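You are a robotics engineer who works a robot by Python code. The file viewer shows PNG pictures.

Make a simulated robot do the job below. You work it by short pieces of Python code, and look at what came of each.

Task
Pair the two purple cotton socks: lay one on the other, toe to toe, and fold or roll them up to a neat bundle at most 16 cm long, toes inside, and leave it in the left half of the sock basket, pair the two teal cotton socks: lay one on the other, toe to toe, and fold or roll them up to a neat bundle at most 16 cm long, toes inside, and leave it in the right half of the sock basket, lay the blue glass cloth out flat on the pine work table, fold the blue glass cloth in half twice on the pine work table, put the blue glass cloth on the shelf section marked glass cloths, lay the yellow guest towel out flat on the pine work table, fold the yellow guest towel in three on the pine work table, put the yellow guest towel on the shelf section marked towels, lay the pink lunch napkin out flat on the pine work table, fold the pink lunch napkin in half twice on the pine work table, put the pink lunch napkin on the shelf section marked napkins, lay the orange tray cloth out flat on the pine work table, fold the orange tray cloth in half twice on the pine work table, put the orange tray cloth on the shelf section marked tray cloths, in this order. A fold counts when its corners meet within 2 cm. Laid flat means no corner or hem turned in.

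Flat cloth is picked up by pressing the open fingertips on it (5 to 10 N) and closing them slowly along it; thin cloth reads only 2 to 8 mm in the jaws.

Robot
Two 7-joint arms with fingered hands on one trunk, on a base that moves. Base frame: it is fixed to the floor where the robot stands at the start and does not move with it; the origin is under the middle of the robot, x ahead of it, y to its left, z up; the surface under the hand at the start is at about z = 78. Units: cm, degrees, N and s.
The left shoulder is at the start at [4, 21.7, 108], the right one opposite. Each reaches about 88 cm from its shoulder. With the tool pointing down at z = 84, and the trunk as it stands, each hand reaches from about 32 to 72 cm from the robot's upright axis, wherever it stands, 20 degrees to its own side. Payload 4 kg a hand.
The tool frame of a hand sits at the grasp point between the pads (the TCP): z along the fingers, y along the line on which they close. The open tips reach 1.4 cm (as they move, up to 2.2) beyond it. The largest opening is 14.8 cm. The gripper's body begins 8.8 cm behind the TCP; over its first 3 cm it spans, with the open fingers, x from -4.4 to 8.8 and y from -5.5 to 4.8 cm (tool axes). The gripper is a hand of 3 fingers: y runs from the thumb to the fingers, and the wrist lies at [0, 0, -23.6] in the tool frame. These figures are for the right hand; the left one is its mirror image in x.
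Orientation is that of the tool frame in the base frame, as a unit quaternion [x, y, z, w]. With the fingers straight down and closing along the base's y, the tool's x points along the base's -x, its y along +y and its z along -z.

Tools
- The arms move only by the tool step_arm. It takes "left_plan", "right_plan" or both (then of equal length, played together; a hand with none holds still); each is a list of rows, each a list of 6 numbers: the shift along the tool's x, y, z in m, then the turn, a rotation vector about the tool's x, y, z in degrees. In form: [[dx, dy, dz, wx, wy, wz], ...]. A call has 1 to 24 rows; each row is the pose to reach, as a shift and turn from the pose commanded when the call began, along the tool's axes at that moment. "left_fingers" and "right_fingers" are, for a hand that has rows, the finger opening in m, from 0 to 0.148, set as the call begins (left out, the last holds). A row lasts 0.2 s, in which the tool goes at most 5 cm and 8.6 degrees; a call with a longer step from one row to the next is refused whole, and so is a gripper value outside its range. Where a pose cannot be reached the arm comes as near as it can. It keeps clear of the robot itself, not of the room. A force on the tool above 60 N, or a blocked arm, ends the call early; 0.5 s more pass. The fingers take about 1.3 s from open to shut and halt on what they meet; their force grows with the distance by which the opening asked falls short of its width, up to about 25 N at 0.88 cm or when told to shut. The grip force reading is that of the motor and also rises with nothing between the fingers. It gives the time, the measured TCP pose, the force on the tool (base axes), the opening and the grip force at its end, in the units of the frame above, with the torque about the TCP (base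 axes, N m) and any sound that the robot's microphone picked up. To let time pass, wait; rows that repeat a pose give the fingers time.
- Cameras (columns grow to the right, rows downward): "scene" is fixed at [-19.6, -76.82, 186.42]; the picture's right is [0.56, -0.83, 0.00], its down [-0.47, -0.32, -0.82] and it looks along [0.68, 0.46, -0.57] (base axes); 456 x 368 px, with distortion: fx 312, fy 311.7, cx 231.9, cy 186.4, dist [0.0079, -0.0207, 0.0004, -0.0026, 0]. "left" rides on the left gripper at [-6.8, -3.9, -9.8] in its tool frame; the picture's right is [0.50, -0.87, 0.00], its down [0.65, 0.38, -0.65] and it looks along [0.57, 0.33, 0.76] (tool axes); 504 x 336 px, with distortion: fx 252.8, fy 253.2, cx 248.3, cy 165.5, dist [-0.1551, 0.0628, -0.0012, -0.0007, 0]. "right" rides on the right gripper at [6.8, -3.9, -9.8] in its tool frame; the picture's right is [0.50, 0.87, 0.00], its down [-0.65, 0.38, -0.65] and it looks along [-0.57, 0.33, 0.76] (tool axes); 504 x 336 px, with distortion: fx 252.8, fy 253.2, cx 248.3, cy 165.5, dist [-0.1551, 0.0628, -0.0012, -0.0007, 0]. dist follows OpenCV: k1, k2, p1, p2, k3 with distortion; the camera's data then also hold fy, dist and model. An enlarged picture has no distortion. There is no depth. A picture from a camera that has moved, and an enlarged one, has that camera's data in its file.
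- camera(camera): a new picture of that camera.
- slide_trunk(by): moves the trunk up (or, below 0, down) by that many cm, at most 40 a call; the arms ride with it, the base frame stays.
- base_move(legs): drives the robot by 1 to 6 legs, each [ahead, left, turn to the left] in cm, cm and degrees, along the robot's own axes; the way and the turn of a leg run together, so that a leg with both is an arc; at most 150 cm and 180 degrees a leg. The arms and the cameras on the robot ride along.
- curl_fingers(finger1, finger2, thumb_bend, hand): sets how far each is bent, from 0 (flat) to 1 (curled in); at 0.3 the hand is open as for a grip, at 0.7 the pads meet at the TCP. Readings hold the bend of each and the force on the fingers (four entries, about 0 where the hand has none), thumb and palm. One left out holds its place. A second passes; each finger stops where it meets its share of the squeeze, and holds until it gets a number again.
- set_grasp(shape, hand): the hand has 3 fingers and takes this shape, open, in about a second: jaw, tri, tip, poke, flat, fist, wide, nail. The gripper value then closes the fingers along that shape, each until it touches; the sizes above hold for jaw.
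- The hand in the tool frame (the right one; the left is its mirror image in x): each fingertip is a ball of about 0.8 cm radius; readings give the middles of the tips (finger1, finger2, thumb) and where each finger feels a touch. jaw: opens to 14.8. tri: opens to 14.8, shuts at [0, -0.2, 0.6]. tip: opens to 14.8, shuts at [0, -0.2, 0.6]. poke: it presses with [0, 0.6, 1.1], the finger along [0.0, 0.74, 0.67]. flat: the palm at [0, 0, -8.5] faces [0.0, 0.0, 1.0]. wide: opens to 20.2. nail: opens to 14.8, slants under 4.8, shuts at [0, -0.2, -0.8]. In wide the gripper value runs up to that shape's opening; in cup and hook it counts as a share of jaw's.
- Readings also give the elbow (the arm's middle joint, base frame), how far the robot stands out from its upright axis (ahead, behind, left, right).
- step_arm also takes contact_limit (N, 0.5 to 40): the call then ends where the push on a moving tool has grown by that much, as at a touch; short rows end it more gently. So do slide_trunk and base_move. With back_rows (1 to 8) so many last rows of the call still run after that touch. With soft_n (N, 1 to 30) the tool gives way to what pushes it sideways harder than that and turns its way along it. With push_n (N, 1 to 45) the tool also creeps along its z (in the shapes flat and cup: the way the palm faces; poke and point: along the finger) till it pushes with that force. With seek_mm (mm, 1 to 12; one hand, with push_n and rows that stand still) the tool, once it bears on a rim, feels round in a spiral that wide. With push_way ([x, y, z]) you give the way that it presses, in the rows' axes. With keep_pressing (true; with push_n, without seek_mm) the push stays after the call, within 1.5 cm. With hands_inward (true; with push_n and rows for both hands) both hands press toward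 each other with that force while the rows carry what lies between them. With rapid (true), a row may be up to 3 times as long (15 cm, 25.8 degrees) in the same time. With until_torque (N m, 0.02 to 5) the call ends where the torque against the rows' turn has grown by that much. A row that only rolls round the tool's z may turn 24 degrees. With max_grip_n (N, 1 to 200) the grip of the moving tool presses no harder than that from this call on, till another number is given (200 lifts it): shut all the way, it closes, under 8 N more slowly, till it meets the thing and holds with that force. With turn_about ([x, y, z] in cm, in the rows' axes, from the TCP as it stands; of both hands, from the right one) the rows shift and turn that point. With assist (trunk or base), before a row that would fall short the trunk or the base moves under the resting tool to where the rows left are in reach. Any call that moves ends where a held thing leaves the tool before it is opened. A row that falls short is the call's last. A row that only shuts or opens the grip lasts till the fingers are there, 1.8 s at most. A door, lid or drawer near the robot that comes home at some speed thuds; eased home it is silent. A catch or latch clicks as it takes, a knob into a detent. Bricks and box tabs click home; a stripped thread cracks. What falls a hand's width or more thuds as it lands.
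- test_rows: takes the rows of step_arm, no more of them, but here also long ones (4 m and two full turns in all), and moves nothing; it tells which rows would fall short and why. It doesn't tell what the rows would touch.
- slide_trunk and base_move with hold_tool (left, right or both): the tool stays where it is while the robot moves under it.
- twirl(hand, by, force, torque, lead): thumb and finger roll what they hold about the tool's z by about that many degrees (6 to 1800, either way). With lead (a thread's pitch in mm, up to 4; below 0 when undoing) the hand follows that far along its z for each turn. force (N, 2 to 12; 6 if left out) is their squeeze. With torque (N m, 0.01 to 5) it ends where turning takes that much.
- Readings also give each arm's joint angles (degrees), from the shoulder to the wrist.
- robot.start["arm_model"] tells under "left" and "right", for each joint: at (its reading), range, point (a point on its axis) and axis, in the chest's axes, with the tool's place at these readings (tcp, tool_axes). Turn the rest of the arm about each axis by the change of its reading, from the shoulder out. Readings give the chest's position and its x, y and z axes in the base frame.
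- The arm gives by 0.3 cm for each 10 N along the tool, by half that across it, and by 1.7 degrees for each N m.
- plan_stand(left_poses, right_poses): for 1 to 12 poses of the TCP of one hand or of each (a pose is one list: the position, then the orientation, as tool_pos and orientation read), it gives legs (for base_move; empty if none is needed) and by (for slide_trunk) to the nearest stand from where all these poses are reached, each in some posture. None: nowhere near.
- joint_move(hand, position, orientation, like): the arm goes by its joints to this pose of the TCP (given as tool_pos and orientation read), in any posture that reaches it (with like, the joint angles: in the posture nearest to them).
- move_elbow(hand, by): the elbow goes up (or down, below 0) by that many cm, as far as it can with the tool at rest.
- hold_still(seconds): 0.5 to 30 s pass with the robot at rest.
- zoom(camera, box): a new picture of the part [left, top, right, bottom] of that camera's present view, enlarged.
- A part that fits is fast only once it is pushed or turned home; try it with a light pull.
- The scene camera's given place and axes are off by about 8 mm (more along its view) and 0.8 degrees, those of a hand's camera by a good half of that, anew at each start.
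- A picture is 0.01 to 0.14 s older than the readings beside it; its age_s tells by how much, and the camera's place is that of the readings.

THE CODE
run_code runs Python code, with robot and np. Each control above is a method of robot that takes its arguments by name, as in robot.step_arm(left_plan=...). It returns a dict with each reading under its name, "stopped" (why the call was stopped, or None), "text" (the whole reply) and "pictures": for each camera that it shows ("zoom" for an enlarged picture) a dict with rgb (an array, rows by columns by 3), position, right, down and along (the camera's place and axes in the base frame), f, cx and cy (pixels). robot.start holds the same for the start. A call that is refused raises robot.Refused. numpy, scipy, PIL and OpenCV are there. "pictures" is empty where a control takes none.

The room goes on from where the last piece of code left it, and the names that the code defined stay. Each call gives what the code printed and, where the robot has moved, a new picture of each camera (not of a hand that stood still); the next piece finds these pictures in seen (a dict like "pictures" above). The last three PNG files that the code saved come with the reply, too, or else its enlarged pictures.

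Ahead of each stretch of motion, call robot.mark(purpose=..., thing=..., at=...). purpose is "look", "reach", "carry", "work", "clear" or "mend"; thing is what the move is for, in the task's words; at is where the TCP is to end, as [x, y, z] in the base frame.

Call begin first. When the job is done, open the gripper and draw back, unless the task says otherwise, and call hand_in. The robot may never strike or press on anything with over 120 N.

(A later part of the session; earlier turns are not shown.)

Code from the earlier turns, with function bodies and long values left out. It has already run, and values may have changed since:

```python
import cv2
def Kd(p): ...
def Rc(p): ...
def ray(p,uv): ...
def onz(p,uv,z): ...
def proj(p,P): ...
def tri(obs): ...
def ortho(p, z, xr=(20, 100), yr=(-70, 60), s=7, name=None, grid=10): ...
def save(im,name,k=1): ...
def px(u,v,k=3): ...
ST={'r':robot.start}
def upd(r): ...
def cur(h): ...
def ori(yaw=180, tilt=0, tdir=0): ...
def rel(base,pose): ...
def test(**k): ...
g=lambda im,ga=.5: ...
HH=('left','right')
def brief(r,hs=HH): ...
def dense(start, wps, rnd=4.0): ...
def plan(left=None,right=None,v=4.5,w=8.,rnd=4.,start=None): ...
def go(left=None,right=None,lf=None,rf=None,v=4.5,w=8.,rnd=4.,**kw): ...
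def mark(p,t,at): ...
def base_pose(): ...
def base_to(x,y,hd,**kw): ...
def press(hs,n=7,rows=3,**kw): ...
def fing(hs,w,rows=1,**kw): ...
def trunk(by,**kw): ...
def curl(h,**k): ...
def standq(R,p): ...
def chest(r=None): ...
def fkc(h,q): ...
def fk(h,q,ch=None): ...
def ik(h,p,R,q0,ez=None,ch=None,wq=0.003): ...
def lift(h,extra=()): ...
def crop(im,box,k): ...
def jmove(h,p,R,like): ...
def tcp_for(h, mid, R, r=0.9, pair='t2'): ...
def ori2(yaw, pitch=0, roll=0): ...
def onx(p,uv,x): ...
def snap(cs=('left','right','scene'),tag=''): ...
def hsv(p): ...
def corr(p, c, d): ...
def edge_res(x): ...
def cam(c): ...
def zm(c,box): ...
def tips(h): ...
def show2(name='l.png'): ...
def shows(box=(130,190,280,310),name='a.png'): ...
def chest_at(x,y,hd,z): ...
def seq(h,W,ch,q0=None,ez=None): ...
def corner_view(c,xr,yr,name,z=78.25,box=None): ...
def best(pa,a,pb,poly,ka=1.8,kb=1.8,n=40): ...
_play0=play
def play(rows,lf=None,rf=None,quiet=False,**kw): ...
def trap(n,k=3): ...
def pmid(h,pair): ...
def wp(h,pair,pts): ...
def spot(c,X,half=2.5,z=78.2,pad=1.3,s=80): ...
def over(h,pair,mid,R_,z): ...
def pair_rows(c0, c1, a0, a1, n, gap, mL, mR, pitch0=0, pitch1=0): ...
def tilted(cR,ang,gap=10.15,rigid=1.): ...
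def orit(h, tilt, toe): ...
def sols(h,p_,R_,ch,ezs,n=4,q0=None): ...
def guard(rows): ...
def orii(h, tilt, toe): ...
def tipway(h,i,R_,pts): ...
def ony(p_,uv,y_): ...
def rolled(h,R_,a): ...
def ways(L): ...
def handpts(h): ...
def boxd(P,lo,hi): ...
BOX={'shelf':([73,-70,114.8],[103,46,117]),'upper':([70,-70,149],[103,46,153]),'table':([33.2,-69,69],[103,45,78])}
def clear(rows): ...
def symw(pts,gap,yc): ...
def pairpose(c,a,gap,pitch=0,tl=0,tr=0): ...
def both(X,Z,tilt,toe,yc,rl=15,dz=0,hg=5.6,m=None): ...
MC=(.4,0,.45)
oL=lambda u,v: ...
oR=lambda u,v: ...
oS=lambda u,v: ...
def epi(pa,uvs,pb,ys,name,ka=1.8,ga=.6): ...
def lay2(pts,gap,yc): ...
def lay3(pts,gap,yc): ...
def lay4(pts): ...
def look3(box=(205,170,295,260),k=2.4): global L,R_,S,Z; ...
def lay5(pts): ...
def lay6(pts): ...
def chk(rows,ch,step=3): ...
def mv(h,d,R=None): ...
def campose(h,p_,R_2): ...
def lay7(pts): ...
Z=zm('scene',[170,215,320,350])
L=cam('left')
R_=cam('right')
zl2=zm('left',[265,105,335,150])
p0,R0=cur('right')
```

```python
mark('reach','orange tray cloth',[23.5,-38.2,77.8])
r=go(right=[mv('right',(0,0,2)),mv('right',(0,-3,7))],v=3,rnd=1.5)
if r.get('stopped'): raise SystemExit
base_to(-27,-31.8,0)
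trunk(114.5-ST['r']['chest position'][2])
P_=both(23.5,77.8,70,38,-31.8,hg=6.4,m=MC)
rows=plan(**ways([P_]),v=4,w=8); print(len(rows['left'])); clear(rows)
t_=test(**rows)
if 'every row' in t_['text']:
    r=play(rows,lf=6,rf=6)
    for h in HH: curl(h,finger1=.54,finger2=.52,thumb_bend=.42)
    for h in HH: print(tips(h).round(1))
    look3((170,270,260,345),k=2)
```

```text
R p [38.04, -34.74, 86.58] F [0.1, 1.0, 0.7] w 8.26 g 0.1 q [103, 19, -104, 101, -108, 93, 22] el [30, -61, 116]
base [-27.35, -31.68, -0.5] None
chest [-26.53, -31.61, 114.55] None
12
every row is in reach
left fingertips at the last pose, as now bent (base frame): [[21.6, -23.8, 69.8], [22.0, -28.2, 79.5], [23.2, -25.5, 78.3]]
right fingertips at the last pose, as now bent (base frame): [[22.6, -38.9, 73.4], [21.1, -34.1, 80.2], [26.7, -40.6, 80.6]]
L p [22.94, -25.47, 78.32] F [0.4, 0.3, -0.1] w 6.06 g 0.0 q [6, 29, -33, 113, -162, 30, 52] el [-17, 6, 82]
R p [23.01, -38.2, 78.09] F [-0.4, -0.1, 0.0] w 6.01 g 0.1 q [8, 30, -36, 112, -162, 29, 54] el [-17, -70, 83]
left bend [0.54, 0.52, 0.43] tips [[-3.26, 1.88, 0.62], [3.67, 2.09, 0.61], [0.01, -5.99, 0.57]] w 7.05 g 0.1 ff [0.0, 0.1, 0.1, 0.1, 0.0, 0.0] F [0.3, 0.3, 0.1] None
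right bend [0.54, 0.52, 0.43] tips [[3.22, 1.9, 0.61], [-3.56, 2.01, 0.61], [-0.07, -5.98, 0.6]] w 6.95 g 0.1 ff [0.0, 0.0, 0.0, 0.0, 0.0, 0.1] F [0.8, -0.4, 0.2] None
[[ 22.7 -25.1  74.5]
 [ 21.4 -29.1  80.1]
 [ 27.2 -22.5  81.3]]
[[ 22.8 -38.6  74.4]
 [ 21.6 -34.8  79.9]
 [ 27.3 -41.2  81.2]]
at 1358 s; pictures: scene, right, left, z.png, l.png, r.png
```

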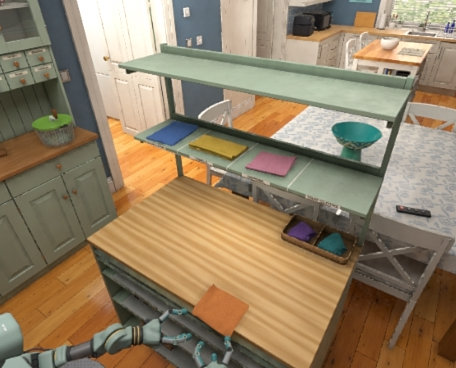

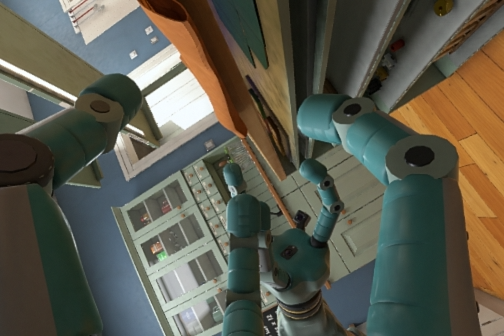

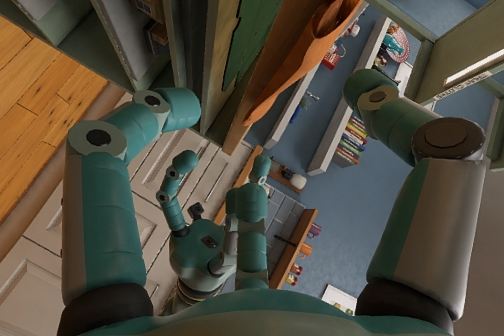

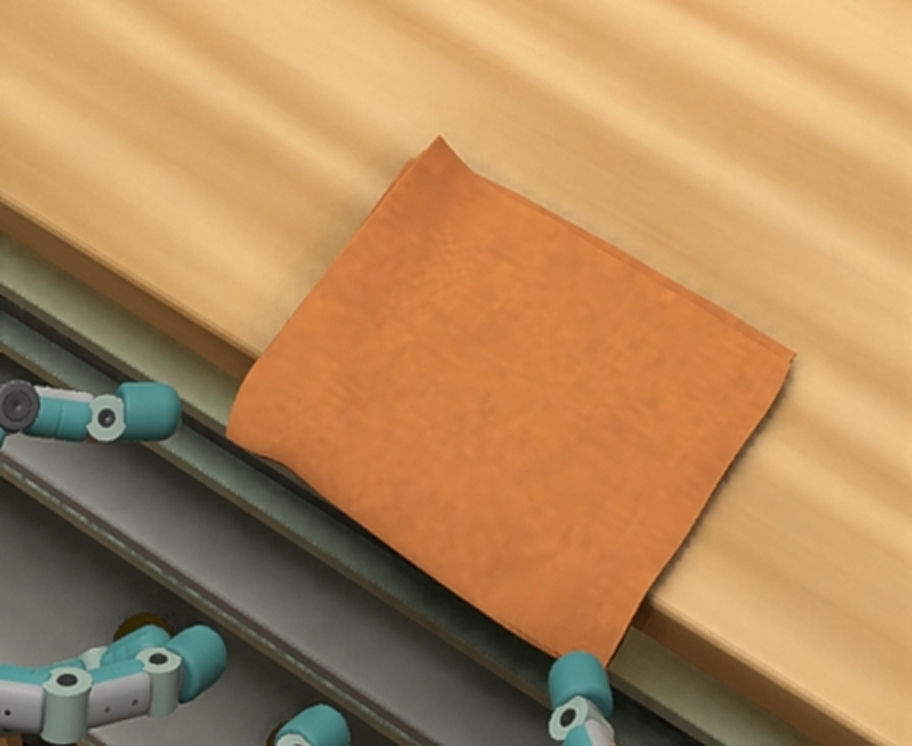

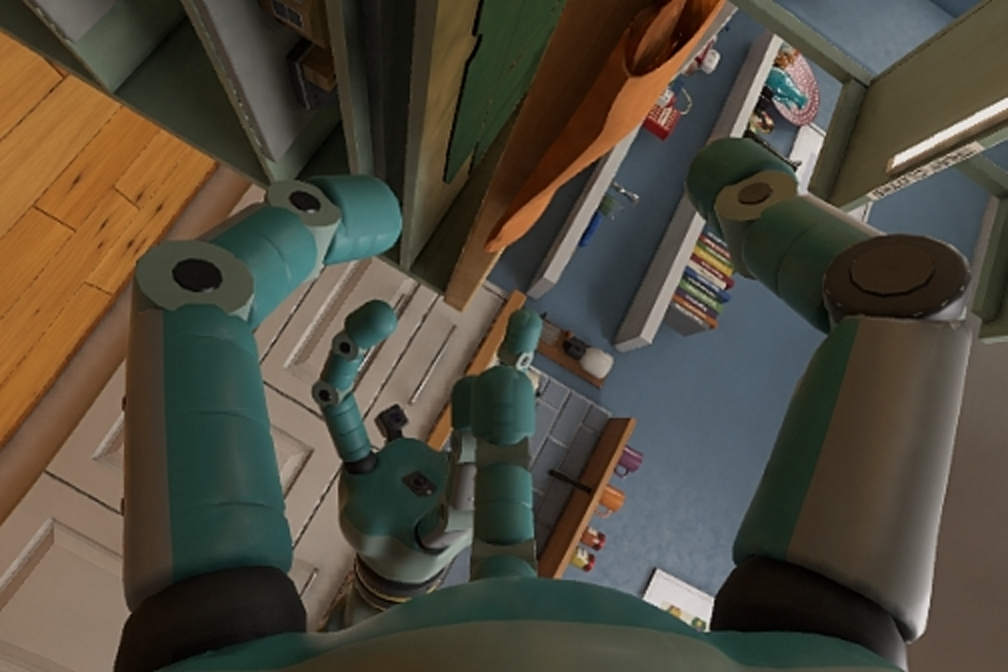

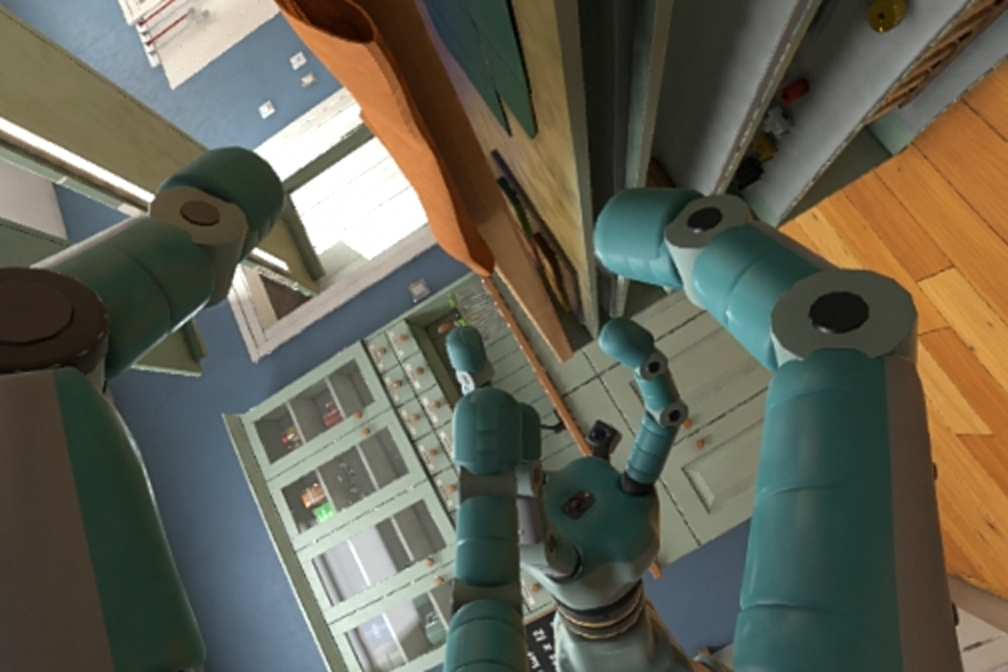

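```python
print('NL',tri([(Z,px(227,437,2)),(R_,px(489,275,2))]))
print('NR',tri([(Z,px(610,668,2)),(L,px(489,248,2))]))
print(ony(L,[px(632,72,2),px(625,45,2)],-23.3).round(1), ony(R_,[px(372,38,2),px(290,0,2)],-40.4).round(1))
```

```text
NL (array([ 29.35, -23.75,  78.29]), [0.07141025476435972, 0.07141025476436345])
NR (array([ 30.21, -40.77,  77.21]), [0.07850729999478745, 0.07850729999479218])
[ 29.7 -23.3  78.2] [ 30.  -40.4  77.2]
at 1358 s; pictures: none, as the robot has not moved
```

```python
yy={'left':-25.5,'right':-38.4}
paths={'left':[(27,74.6),(31.0,74.8),(31.3,75.5),(31.1,76.3),(31.1,77.0)],'right':[(27,74.5),(31.2,74.5),(31.5,75.2),(31.35,76.0),(31.3,76.8)]}
W_={h:tipway(h,0,cur(h)[1],[(x_,yy[h],z_) for x_,z_ in paths[h]]) for h in HH}
rows=plan(**W_,v=1.5,rnd=.4); clear(rows); t_=test(**rows)
if 'every row' in t_['text']:
    mark('reach','orange tray cloth',rows['right'][-1][0])
    r=_play0(rows,contact_limit=6)
    for h in HH: print(tips(h).round(2))
    zl=zm('left',[130,50,330,230]); zr=zm('right',[190,50,390,230]); save(g(zl['rgb'],.6),'a.png',1.8); save(g(zr['rgb'],.6),'b.png',1.8)
    Z=zm('scene',(170,270,260,345)); save(Z['rgb'],'z.png',2)
```

```text
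left table [5.3, 4.2, 3.3, 2.7, 2.5, 2.3, 1.1, 1.2, 1.2]
right table [5.2, 4.1, 3.2, 2.5, 2.3, 2.1, 0.9, 1.0, 1.0]
every row is in reach
left fingertips at the last pose, as now bent (base frame): [[31.2, -25.3, 77.0], [29.9, -29.3, 82.5], [35.7, -22.8, 83.7]]
right fingertips at the last pose, as now bent (base frame): [[31.3, -38.3, 76.9], [30.1, -34.5, 82.3], [35.9, -40.9, 83.6]]
L p [31.51, -25.75, 80.71] F [0.1, 0.6, 0.2] w 7.06 g 0.0 q [19, 25, -33, 102, -151, 34, 43] el [-9, 4, 83]
R p [31.55, -38.06, 80.65] F [0.0, -0.3, 0.4] w 6.96 g 0.0 q [20, 25, -34, 101, -148, 33, 42] el [-10, -68, 84]
[[ 31.31 -25.34  76.92]
 [ 29.98 -29.35  82.43]
 [ 35.81 -22.78  83.68]]
[[ 31.31 -38.42  76.89]
 [ 30.1  -34.58  82.34]
 [ 35.87 -40.98  83.64]]
at 1364 s; pictures: scene, right, left, a.png, b.png, z.png
```

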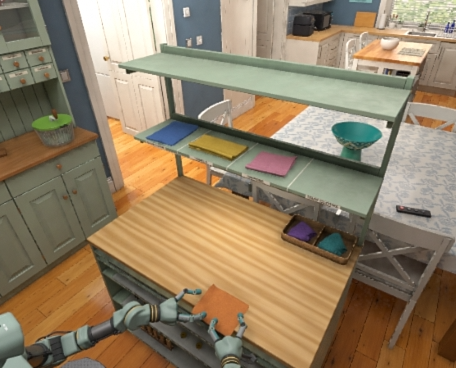

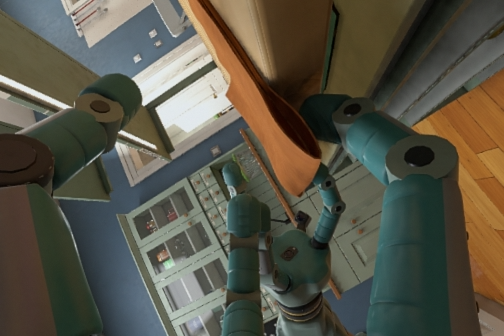

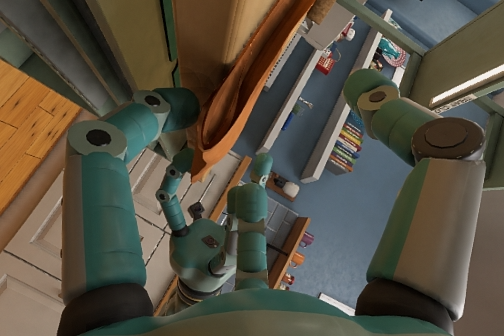

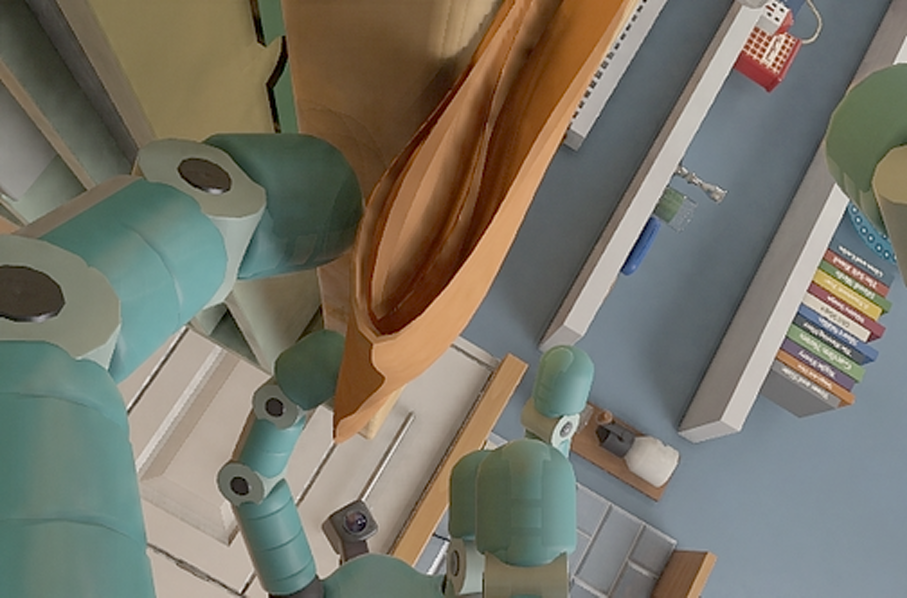

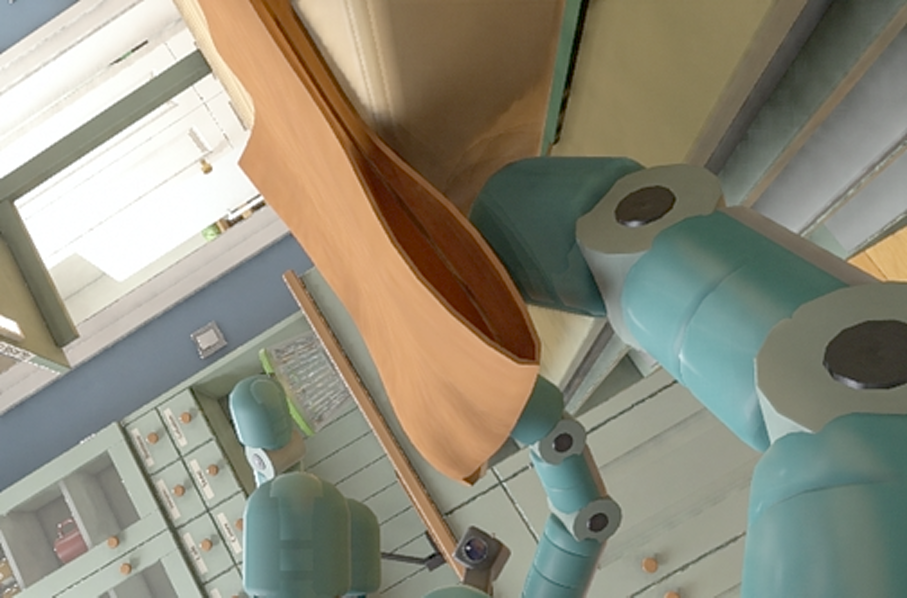

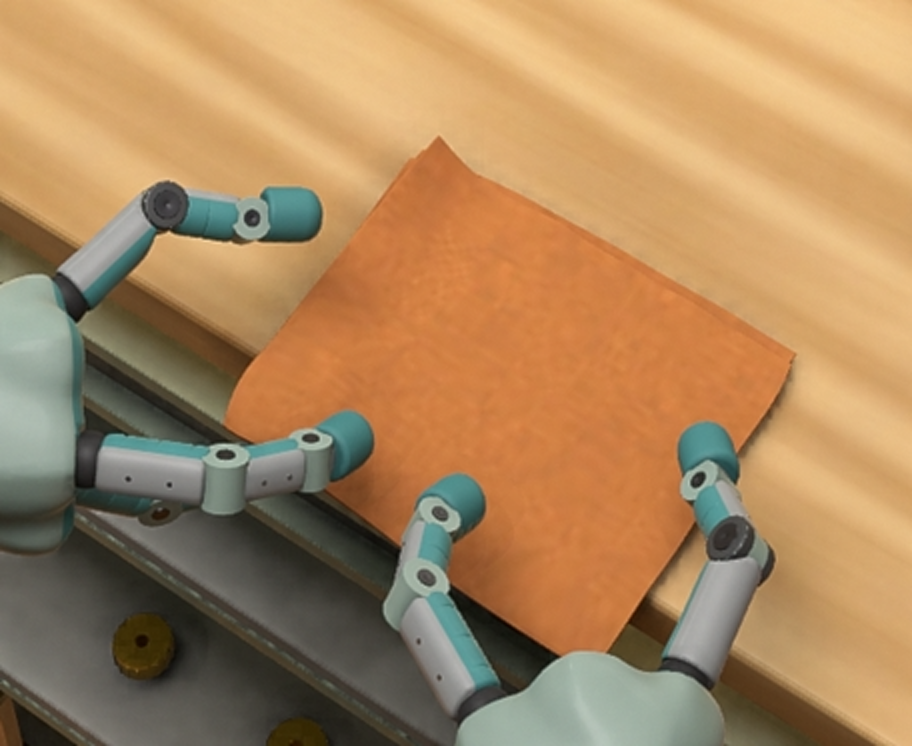

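```python
mark('reach','orange tray cloth',cur('right')[0])
for h in HH: curl(h,thumb_bend=.56)
r=_play0({h:[(cur(h)[0]+[.15,0,-.3],cur(h)[1])] for h in HH})
for h in HH: curl(h,thumb_bend=.745,finger1=.745)
zl=zm('left',[150,70,350,250]); zr=zm('right',[150,70,350,250]); save(g(zl['rgb'],.6),'a.png',1.8); save(g(zr['rgb'],.6),'b.png',1.8)
for h in HH: print(tips(h).round(2))
Z=zm('scene',(170,270,260,345)); save(Z['rgb'],'z.png',2)
```

```text
left bend [0.54, 0.52, 0.56] tips [[-3.26, 1.88, 0.62], [3.67, 2.09, 0.61], [-0.04, -3.4, 0.65]] w 4.76 g 0.0 ff [0.0, 0.1, 0.1, 0.0, 0.1, 0.0] F [0.4, 0.0, 0.7] None
right bend [0.54, 0.52, 0.56] tips [[3.22, 1.9, 0.61], [-3.56, 2.01, 0.61], [0.03, -3.34, 0.65]] w 4.73 g 0.1 ff [0.0, 0.0, 0.0, 0.1, 0.1, 0.1] F [-0.2, 0.7, -0.8] None
L p [31.53, -25.69, 80.52] F [0.2, 0.3, 1.0] w 4.76 g 0.1 q [19, 25, -33, 101, -150, 33, 42] el [-9, 4, 84]
R p [31.75, -38.08, 80.42] F [0.0, 0.2, 0.1] w 4.72 g 0.0 q [20, 25, -34, 100, -148, 32, 41] el [-10, -67, 84]
left bend [0.66, 0.52, 0.73] tips [[-1.38, 0.77, 0.48], [3.67, 2.09, 0.61], [-0.02, -0.19, 0.17]] w 0.19 g 0.0 ff [0.0, 0.1, 0.1, 0.1, 0.0, 0.0] F [0.3, -0.3, 0.2] None
right bend [0.66, 0.52, 0.73] tips [[1.27, 0.78, 0.6], [-3.56, 2.01, 0.61], [0.08, -0.18, 0.3]] w 0.23 g 0.1 ff [0.0, 0.0, 0.0, 0.0, 0.0, 0.0] F [0.5, 0.4, -0.7] None
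[[ 31.66 -25.82  79.01]
 [ 30.01 -29.27  82.26]
 [ 31.97 -25.77  80.61]]
[[ 31.79 -37.99  78.81]
 [ 30.19 -34.61  82.11]
 [ 31.99 -38.05  80.36]]
at 1370 s; pictures: scene, right, left, a.png, b.png, z.png
```

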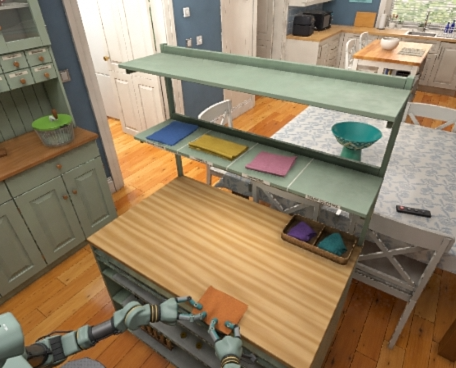

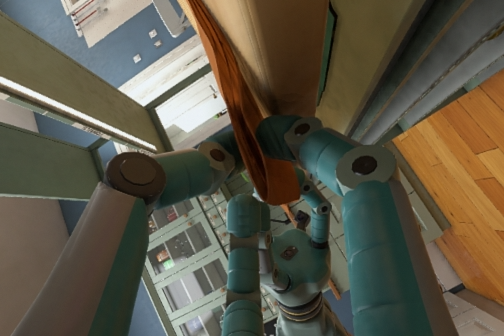

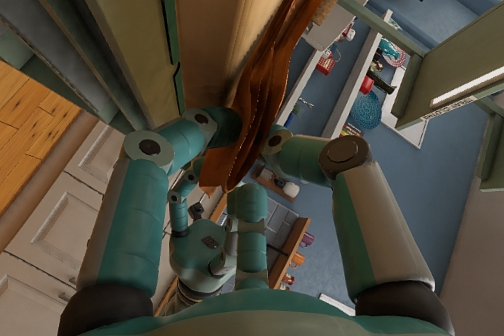

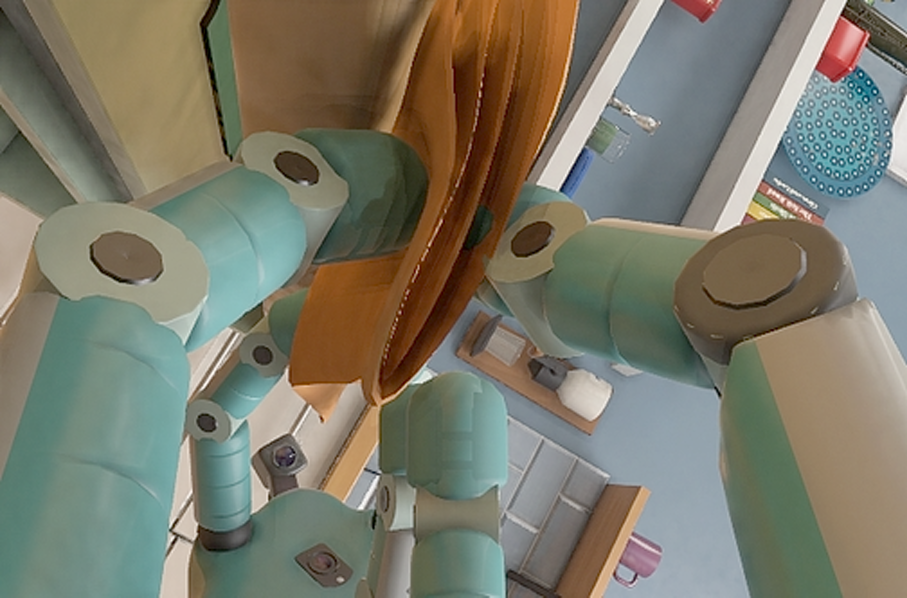

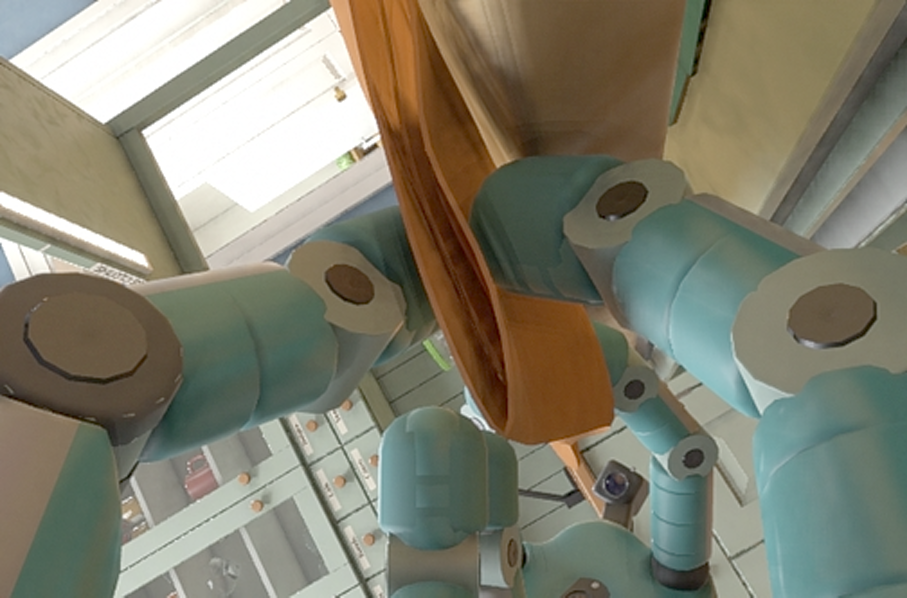

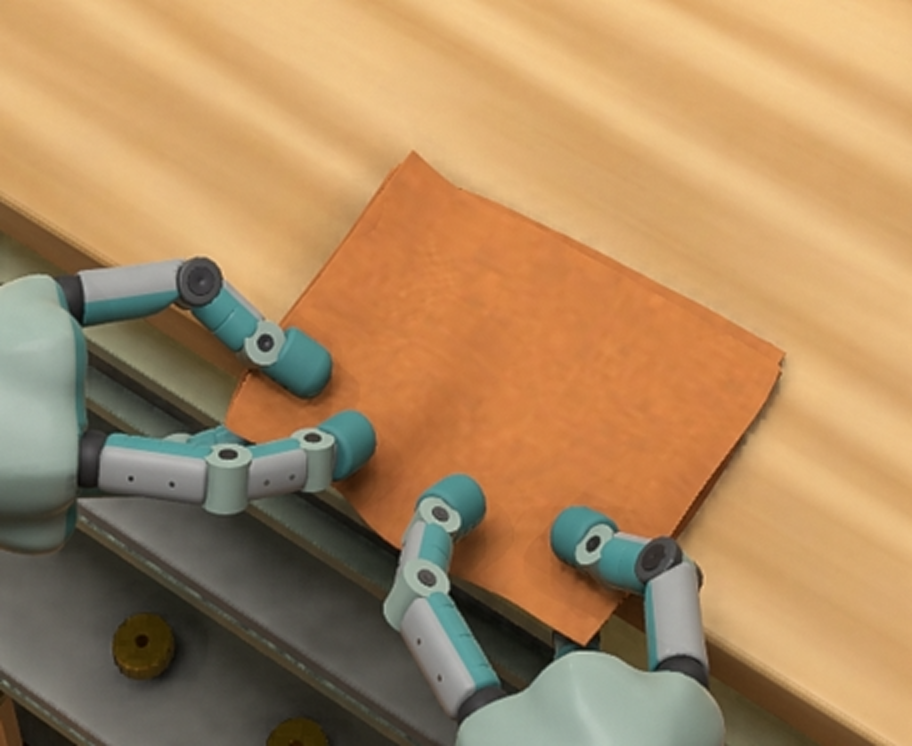

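```python
L=cam('left'); S=cam('scene')
im=cv2.resize(L['rgb'],None,fx=2.4,fy=2.4,interpolation=cv2.INTER_CUBIC)
for c in ((2.4,-54),(-12,-43)):
    P=np.array([[c[0]+32*np.cos(a),c[1]+32*np.sin(a),0] for a in np.linspace(0,2*np.pi,40)])
    d=(P-np.array(L['position']))@np.array(L['along'])
    for u,dd in zip(proj(L,P),d):
        if dd>15 and 0<u[0]<504 and 0<u[1]<336: cv2.circle(im,(int(u[0]*2.4),int(u[1]*2.4)),4,(0,255,255),-1)
save(im,'a.png')
im=cv2.resize(S['rgb'],None,fx=2.4,fy=2.4,interpolation=cv2.INTER_CUBIC)
P=np.array([[2.4+32*np.cos(a),-54+32*np.sin(a),0] for a in np.linspace(0,2*np.pi,40)])
for u in proj(S,P): cv2.circle(im,(int(u[0]*2.4),int(u[1]*2.4)),4,(0,255,255),-1)
save(im,'b.png')
print([l for l in ST['r']['text'].split('\n') if 'stand' in l.lower() or 'axis' in l.lower()][:3])
```

```text
['stands out: [60.4, 27.6, 43.5, 43.3]']
at 1373 s; pictures: a.png, b.png
```

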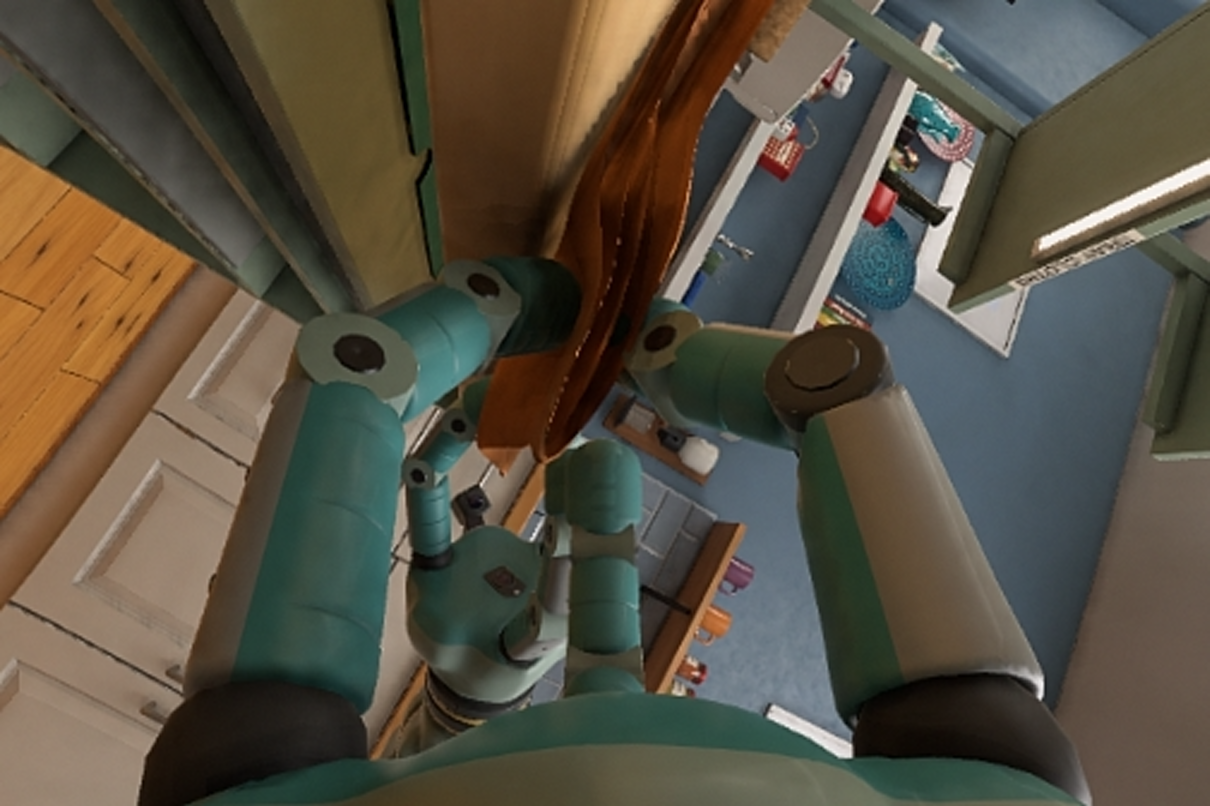

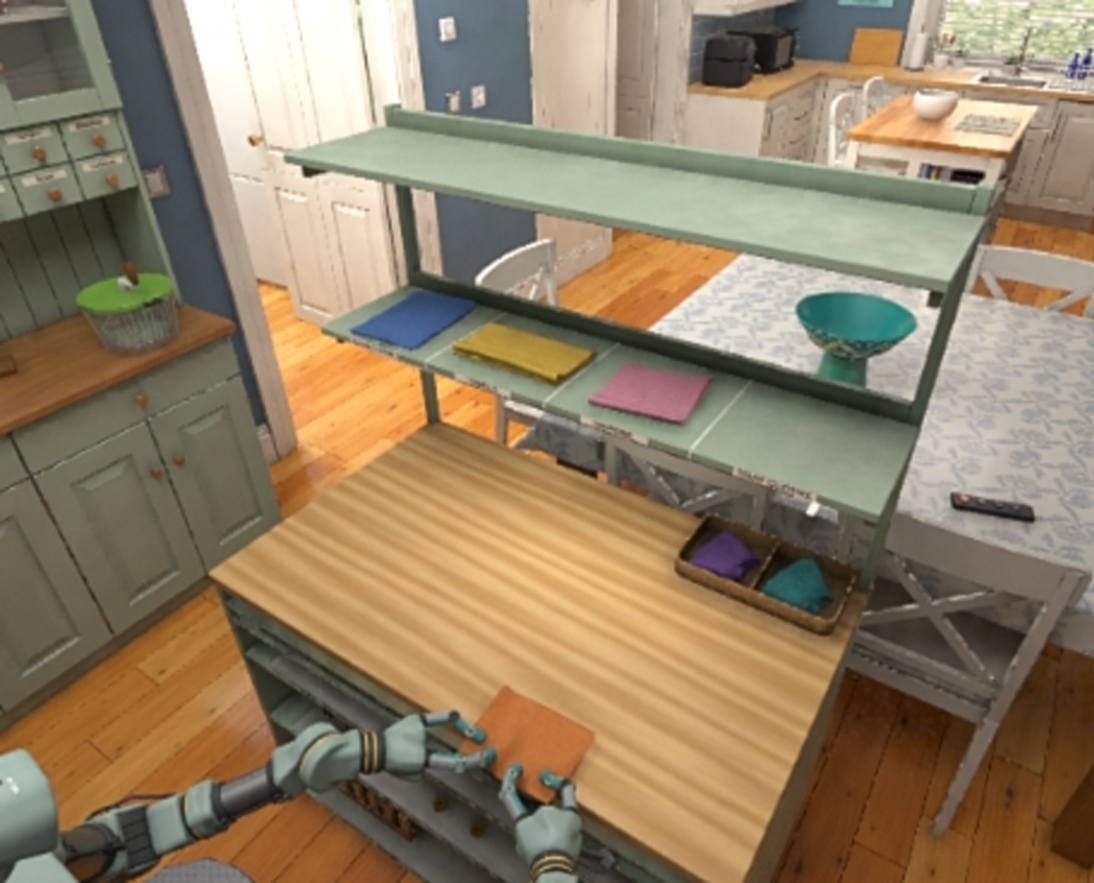

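```python
fl=onz(L,[px(0,515,2.4),px(197,265,2.4)],0); print(fl.round(0))
if fl[:,1].max()<-130:
    mark('carry','orange tray cloth',[78.5,-60,133])
    cm={h:cur(h)[0]+cur(h)[1].apply(pmid(h,'t1')) for h in HH}; print(cm)
    hg=(cm['left'][1]-cm['right'][1])/2; yc=(cm['left'][1]+cm['right'][1])/2
    r=_play0({h:[(cur(h)[0]+[a,0,c],cur(h)[1]) for a,c in ((0,.3),(.1,1),(.4,2.2),(1,4))] for h in HH})
    if not r.get('stopped'):
        trunk(133-ST['r']['chest position'][2])
        Lw=[both(41,113,72,38,yc,hg=hg),both(50,133,80,30,yc,hg=hg)]
        rows=plan(**ways(Lw),v=3.5,rnd=5); clear(rows); t_=test(**rows)
        if 'every row' in t_['text']:
            r=play(rows)
            if not r.get('stopped'):
                r=base_to(2.4,-53.6,0); brief(r)
    zs=zm('scene',[260,130,400,250]); save(g(zs['rgb'],.8),'a.png',1.8)
```

```text
[[ -22. -146.    0.]
 [  41. -147.    0.]]
{'left': array([ 31.82, -25.79,  79.81]), 'right': array([ 31.89, -38.02,  79.58])}
L p [32.53, -25.68, 84.56] F [0.4, 0.2, -0.6] w 0.12 g 0.1 q [22, 25, -32, 105, -153, 40, 44] el [-8, 4, 84]
R p [32.72, -38.09, 84.29] F [-0.3, 0.2, -1.0] w 0.17 g 0.0 q [24, 26, -34, 104, -151, 39, 44] el [-8, -68, 85]
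chest [-26.65, -31.71, 133.07] None
every row is in reach
left fingertips at the last pose, as now bent (base frame): [[50.0, -25.6, 132.3], [48.3, -29.4, 135.1], [50.0, -25.6, 133.9]]
right fingertips at the last pose, as now bent (base frame): [[50.0, -38.0, 132.2], [48.2, -34.2, 135.0], [49.9, -37.9, 133.9]]
L p [49.59, -25.8, 133.92] F [-0.3, -0.5, -0.7] w 0.12 g 0.1 q [66, 17, -33, 84, -158, 60, 45] el [11, -2, 121]
R p [49.35, -38.04, 133.69] F [-0.8, -0.3, 0.0] w 0.17 g 0.0 q [66, 17, -35, 84, -155, 57, 45] el [10, -63, 121]
base [2.49, -53.62, -0.4] None
L p [79.13, -47.19, 134.0] F [-0.1, -0.2, -0.2] w 0.12 g 0.0 q [66, 17, -33, 84, -158, 60, 45] el [40, -23, 121]
R p [78.95, -59.47, 133.75] F [-0.4, 0.1, 0.6] w 0.17 g 0.0 q [66, 17, -35, 84, -155, 57, 45] el [40, -84, 121]
at 1386 s; pictures: scene, right, left, a.png
```

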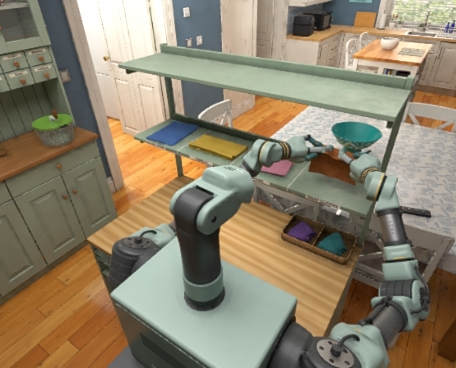

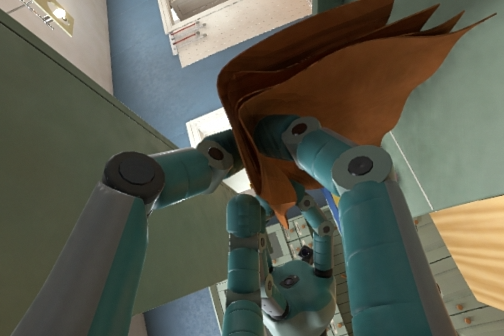

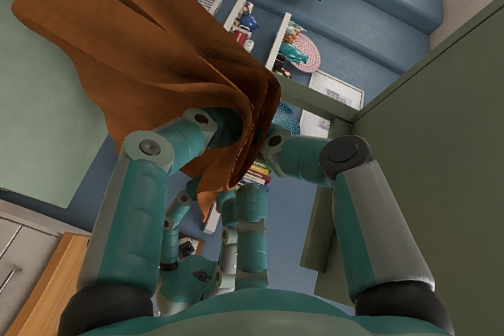

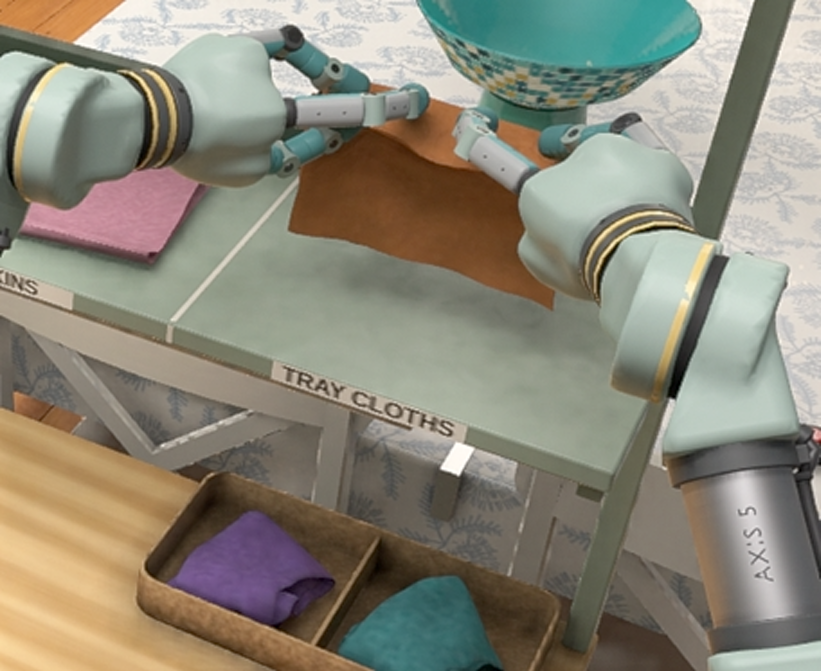

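```python
L=cam('left'); R_=cam('right')
print('R bottom',tri([(zs,px(553,310,1.8)),(R_,(497,13))]))
print('L bottom',tri([(zs,px(289,231,1.8)),(L,(12,4))]))
print(ony(R_,[(497,13),(464,10),(438,4),(394,0)],-62.2).round(1))
cm={h:cur(h)[0]+cur(h)[1].apply(pmid(h,'t1')) for h in HH}; print(cm)
save(g(R_['rgb'],.6),'r.png',2.4); save(g(L['rgb'],.6),'l.png',2.4)
hg=(cm['left'][1]-cm['right'][1])/2; yc=(cm['left'][1]+cm['right'][1])/2
for X in (90,91,92,93):
    t_=test(**ways([both(X,130.5,81,22,yc,hg=hg,rl=12)]))
```

```text
R bottom (array([ 79.58, -62.04, 122.39]), [0.09603087264582597, 0.09603087264580935])
L bottom (array([ 80.16, -44.37, 122.19]), [0.18957004026605184, 0.18957004026605145])
[ 79.5 -62.2 122.7]
{'left': array([ 79.54, -47.23, 133.34]), 'right': array([ 79.41, -59.51, 133.04])}
every row is in reach
left fingertips at the last pose, as now bent (base frame): [[90.1, -47.1, 129.6], [88.8, -51.2, 132.0], [90.0, -47.2, 131.2]]
right fingertips at the last pose, as now bent (base frame): [[90.1, -59.6, 129.6], [88.8, -55.4, 132.1], [89.9, -59.4, 131.3]]
every row is in reach
left fingertips at the last pose, as now bent (base frame): [[91.1, -47.1, 129.6], [89.8, -51.2, 132.0], [91.0, -47.2, 131.2]]
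right fingertips at the last pose, as now bent (base frame): [[91.1, -59.5, 129.6], [89.8, -55.4, 132.1], [90.9, -59.4, 131.3]]
every row is in reach
left fingertips at the last pose, as now bent (base frame): [[92.1, -47.1, 129.6], [90.8, -51.2, 132.0], [92.0, -47.2, 131.2]]
right fingertips at the last pose, as now bent (base frame): [[92.1, -59.5, 129.6], [90.8, -55.4, 132.1], [91.9, -59.4, 131.3]]
left hand would fall short: row 1 (row 1: the arm is stretched; short by 0.3 cm and 0.0 degrees; another posture of the arm reaches the last pose; with assist the robot looks for a place from which the rows are in reach)
right hand would fall short: row 1 (row 1: the arm is stretched; short by 0.5 cm and 0.0 degrees; no clear posture reaches the last pose from here; it does with the base 10.0 cm ahead and 0.0 to the left; with assist the robot looks for a place from which the rows are in reach)
left fingertips at the last pose, as now bent (base frame): [[93.1, -47.1, 129.6], [91.8, -51.2, 132.0], [93.0, -47.2, 131.2]]
right fingertips at the last pose, as now bent (base frame): [[93.1, -59.5, 129.6], [91.8, -55.4, 132.1], [92.9, -59.4, 131.3]]
at 1391 s; pictures: scene, r.png, l.png
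```

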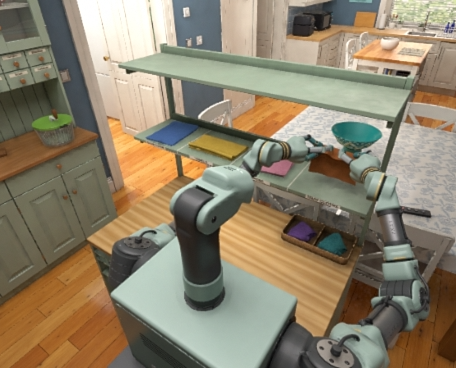

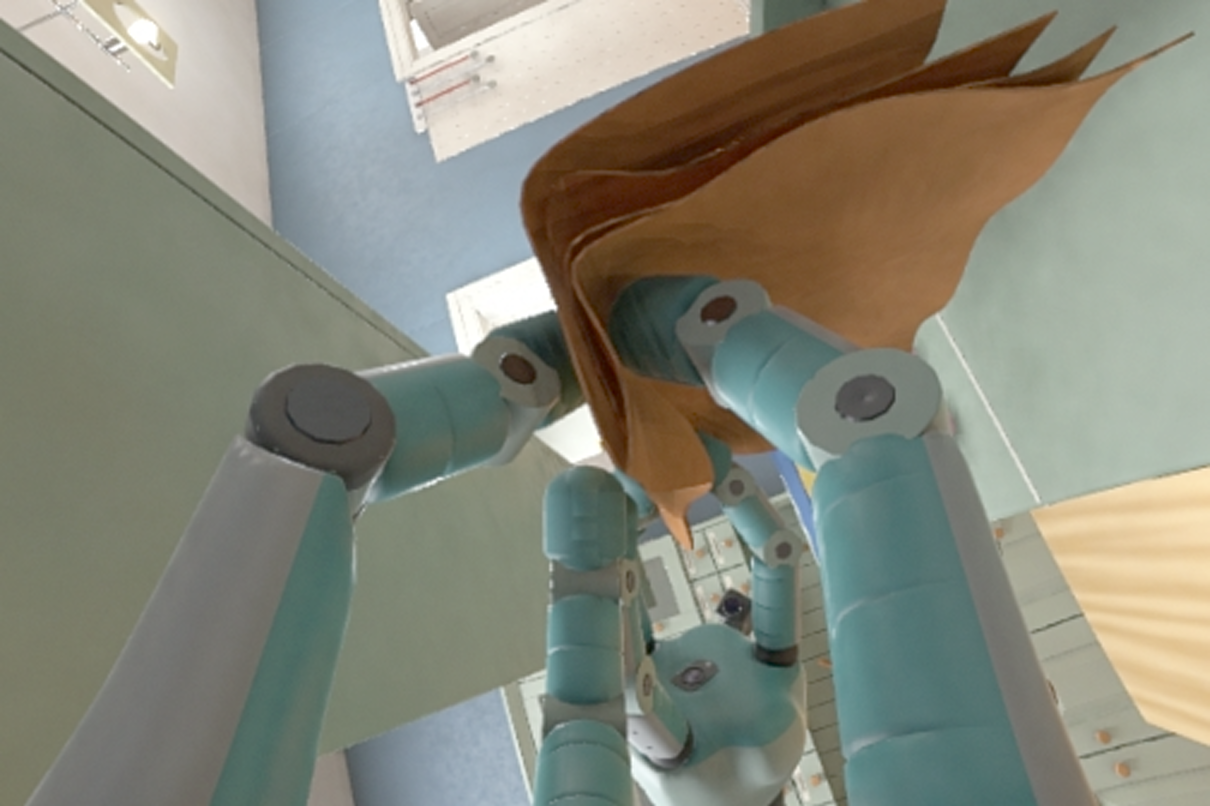

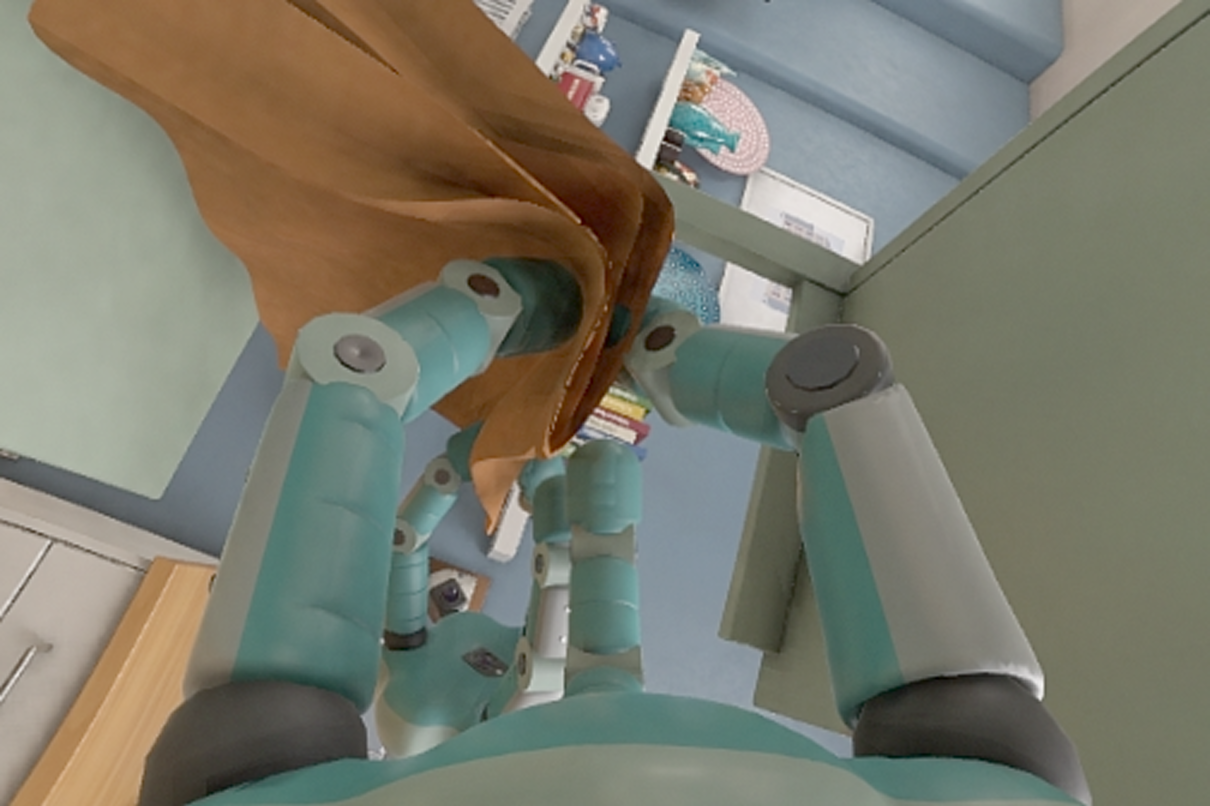

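```python
print(BOX)
BOX['napkin']=(np.array([77.5,-35.5,117]),np.array([96,-17.5,119]))
yc=-53.6
Lw=[both(91.6,129.5,81,22,yc,hg=hg,rl=12),both(89.6,127.5,77,24,yc,hg=hg,rl=10),both(86,126.1,71,27,yc,hg=hg,rl=6),both(82.4,123.6,64,31,yc,hg=hg,rl=3),both(79.2,121.2,59,34,yc,hg=hg,rl=0),both(77.2,119.9,58,35,yc,hg=hg,rl=0)]
rows=plan(**ways(Lw),v=2.0,rnd=1.2); clear(rows); print(len(rows['left'])); t_=test(**rows)
for P_ in Lw: print((P_['left'][0]+P_['left'][1].apply([-6.8,-3.9,-9.8])).round(1),(P_['right'][0]+P_['right'][1].apply([6.8,-3.9,-9.8])).round(1))
```

```text
{'shelf': ([73, -70, 114.8], [103, 46, 117]), 'upper': ([70, -70, 149], [103, 46, 153]), 'table': ([33.2, -69, 69], [103, 45, 78]), 'towel': ([76, -10.3, 117], [92, 15, 119.6])}
left shelf [12.4, 11.8, 11.2, 10.7, 10.1, 9.5, 8.5, 7.4, 6.7, 6.2, 5.3, 4.4, 3.4, 2.4, 1.3, 0.8]
left napkin [11.7, 11.0, 10.5, 10.0, 9.5, 9.0, 8.2, 7.3, 6.9, 6.6, 5.9, 5.0, 4.1, 3.3, 2.9, 3.0]
right shelf [12.1, 11.6, 11.0, 10.5, 10.0, 9.4, 8.5, 7.3, 6.7, 6.2, 5.3, 4.4, 3.4, 2.3, 1.3, 0.8]
16
every row is in reach
left fingertips at the last pose, as now bent (base frame): [[77.2, -47.2, 119.0], [75.4, -51.2, 121.5], [77.5, -47.5, 120.5]]
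right fingertips at the last pose, as now bent (base frame): [[77.1, -59.9, 119.0], [75.4, -55.9, 121.6], [77.4, -59.5, 120.6]]
[ 84.8 -36.7 129.5] [ 84.7 -70.4 129.5]
[ 83.2 -36.5 128.1] [ 83.2 -70.6 128.2]
[ 80.5 -36.1 127.7] [ 80.4 -71.  127.7]
[ 78.  -35.8 125.8] [ 77.9 -71.4 125.9]
[ 75.7 -35.5 123.8] [ 75.7 -71.6 123.9]
[ 73.9 -35.4 122.5] [ 73.9 -71.7 122.5]
at 1394 s; pictures: scene
```

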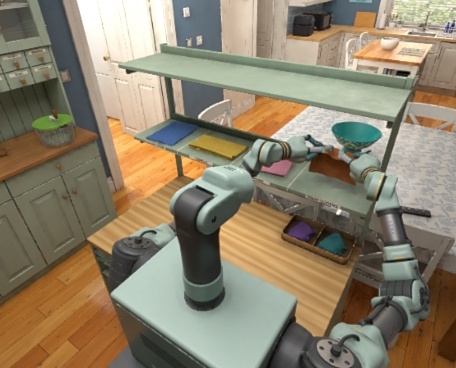

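```python
Lw[-1]=both(77.2,120.2,58,35,yc,hg=hg,rl=0); Lw[-2]=both(79.2,121.3,59,34,yc,hg=hg,rl=0)
rows=plan(**ways(Lw),v=2.0,rnd=1.2)
mark('carry','orange tray cloth',Lw[-1]['right'][0]); r=_play0(rows)
zs=zm('scene',[285,160,385,230]); save(g(zs['rgb'],.8),'c.png',1.8)
zl=zm('left',[150,0,370,230]); zr=zm('right',[130,0,350,230]); save(g(zl['rgb'],.6),'a.png',1.8); save(g(zr['rgb'],.6),'b.png',1.8)
for h in HH: print(tips(h).round(1))
```

```text
L p [77.04, -47.51, 120.84] F [-0.2, -1.4, 0.9] w 0.12 g 0.1 q [63, 21, -41, 80, -142, 64, 31] el [39, -21, 119]
R p [76.99, -59.59, 120.89] F [0.3, -0.3, -0.6] w 0.17 g 0.1 q [64, 22, -42, 80, -141, 63, 32] el [39, -87, 120]
[[ 77.1 -47.3 119.3]
 [ 75.4 -51.3 121.9]
 [ 77.5 -47.6 120.9]]
[[ 77.2 -59.9 119.2]
 [ 75.5 -55.9 121.9]
 [ 77.4 -59.5 121. ]]
at 1398 s; pictures: scene, right, left, c.png, a.png, b.png
```

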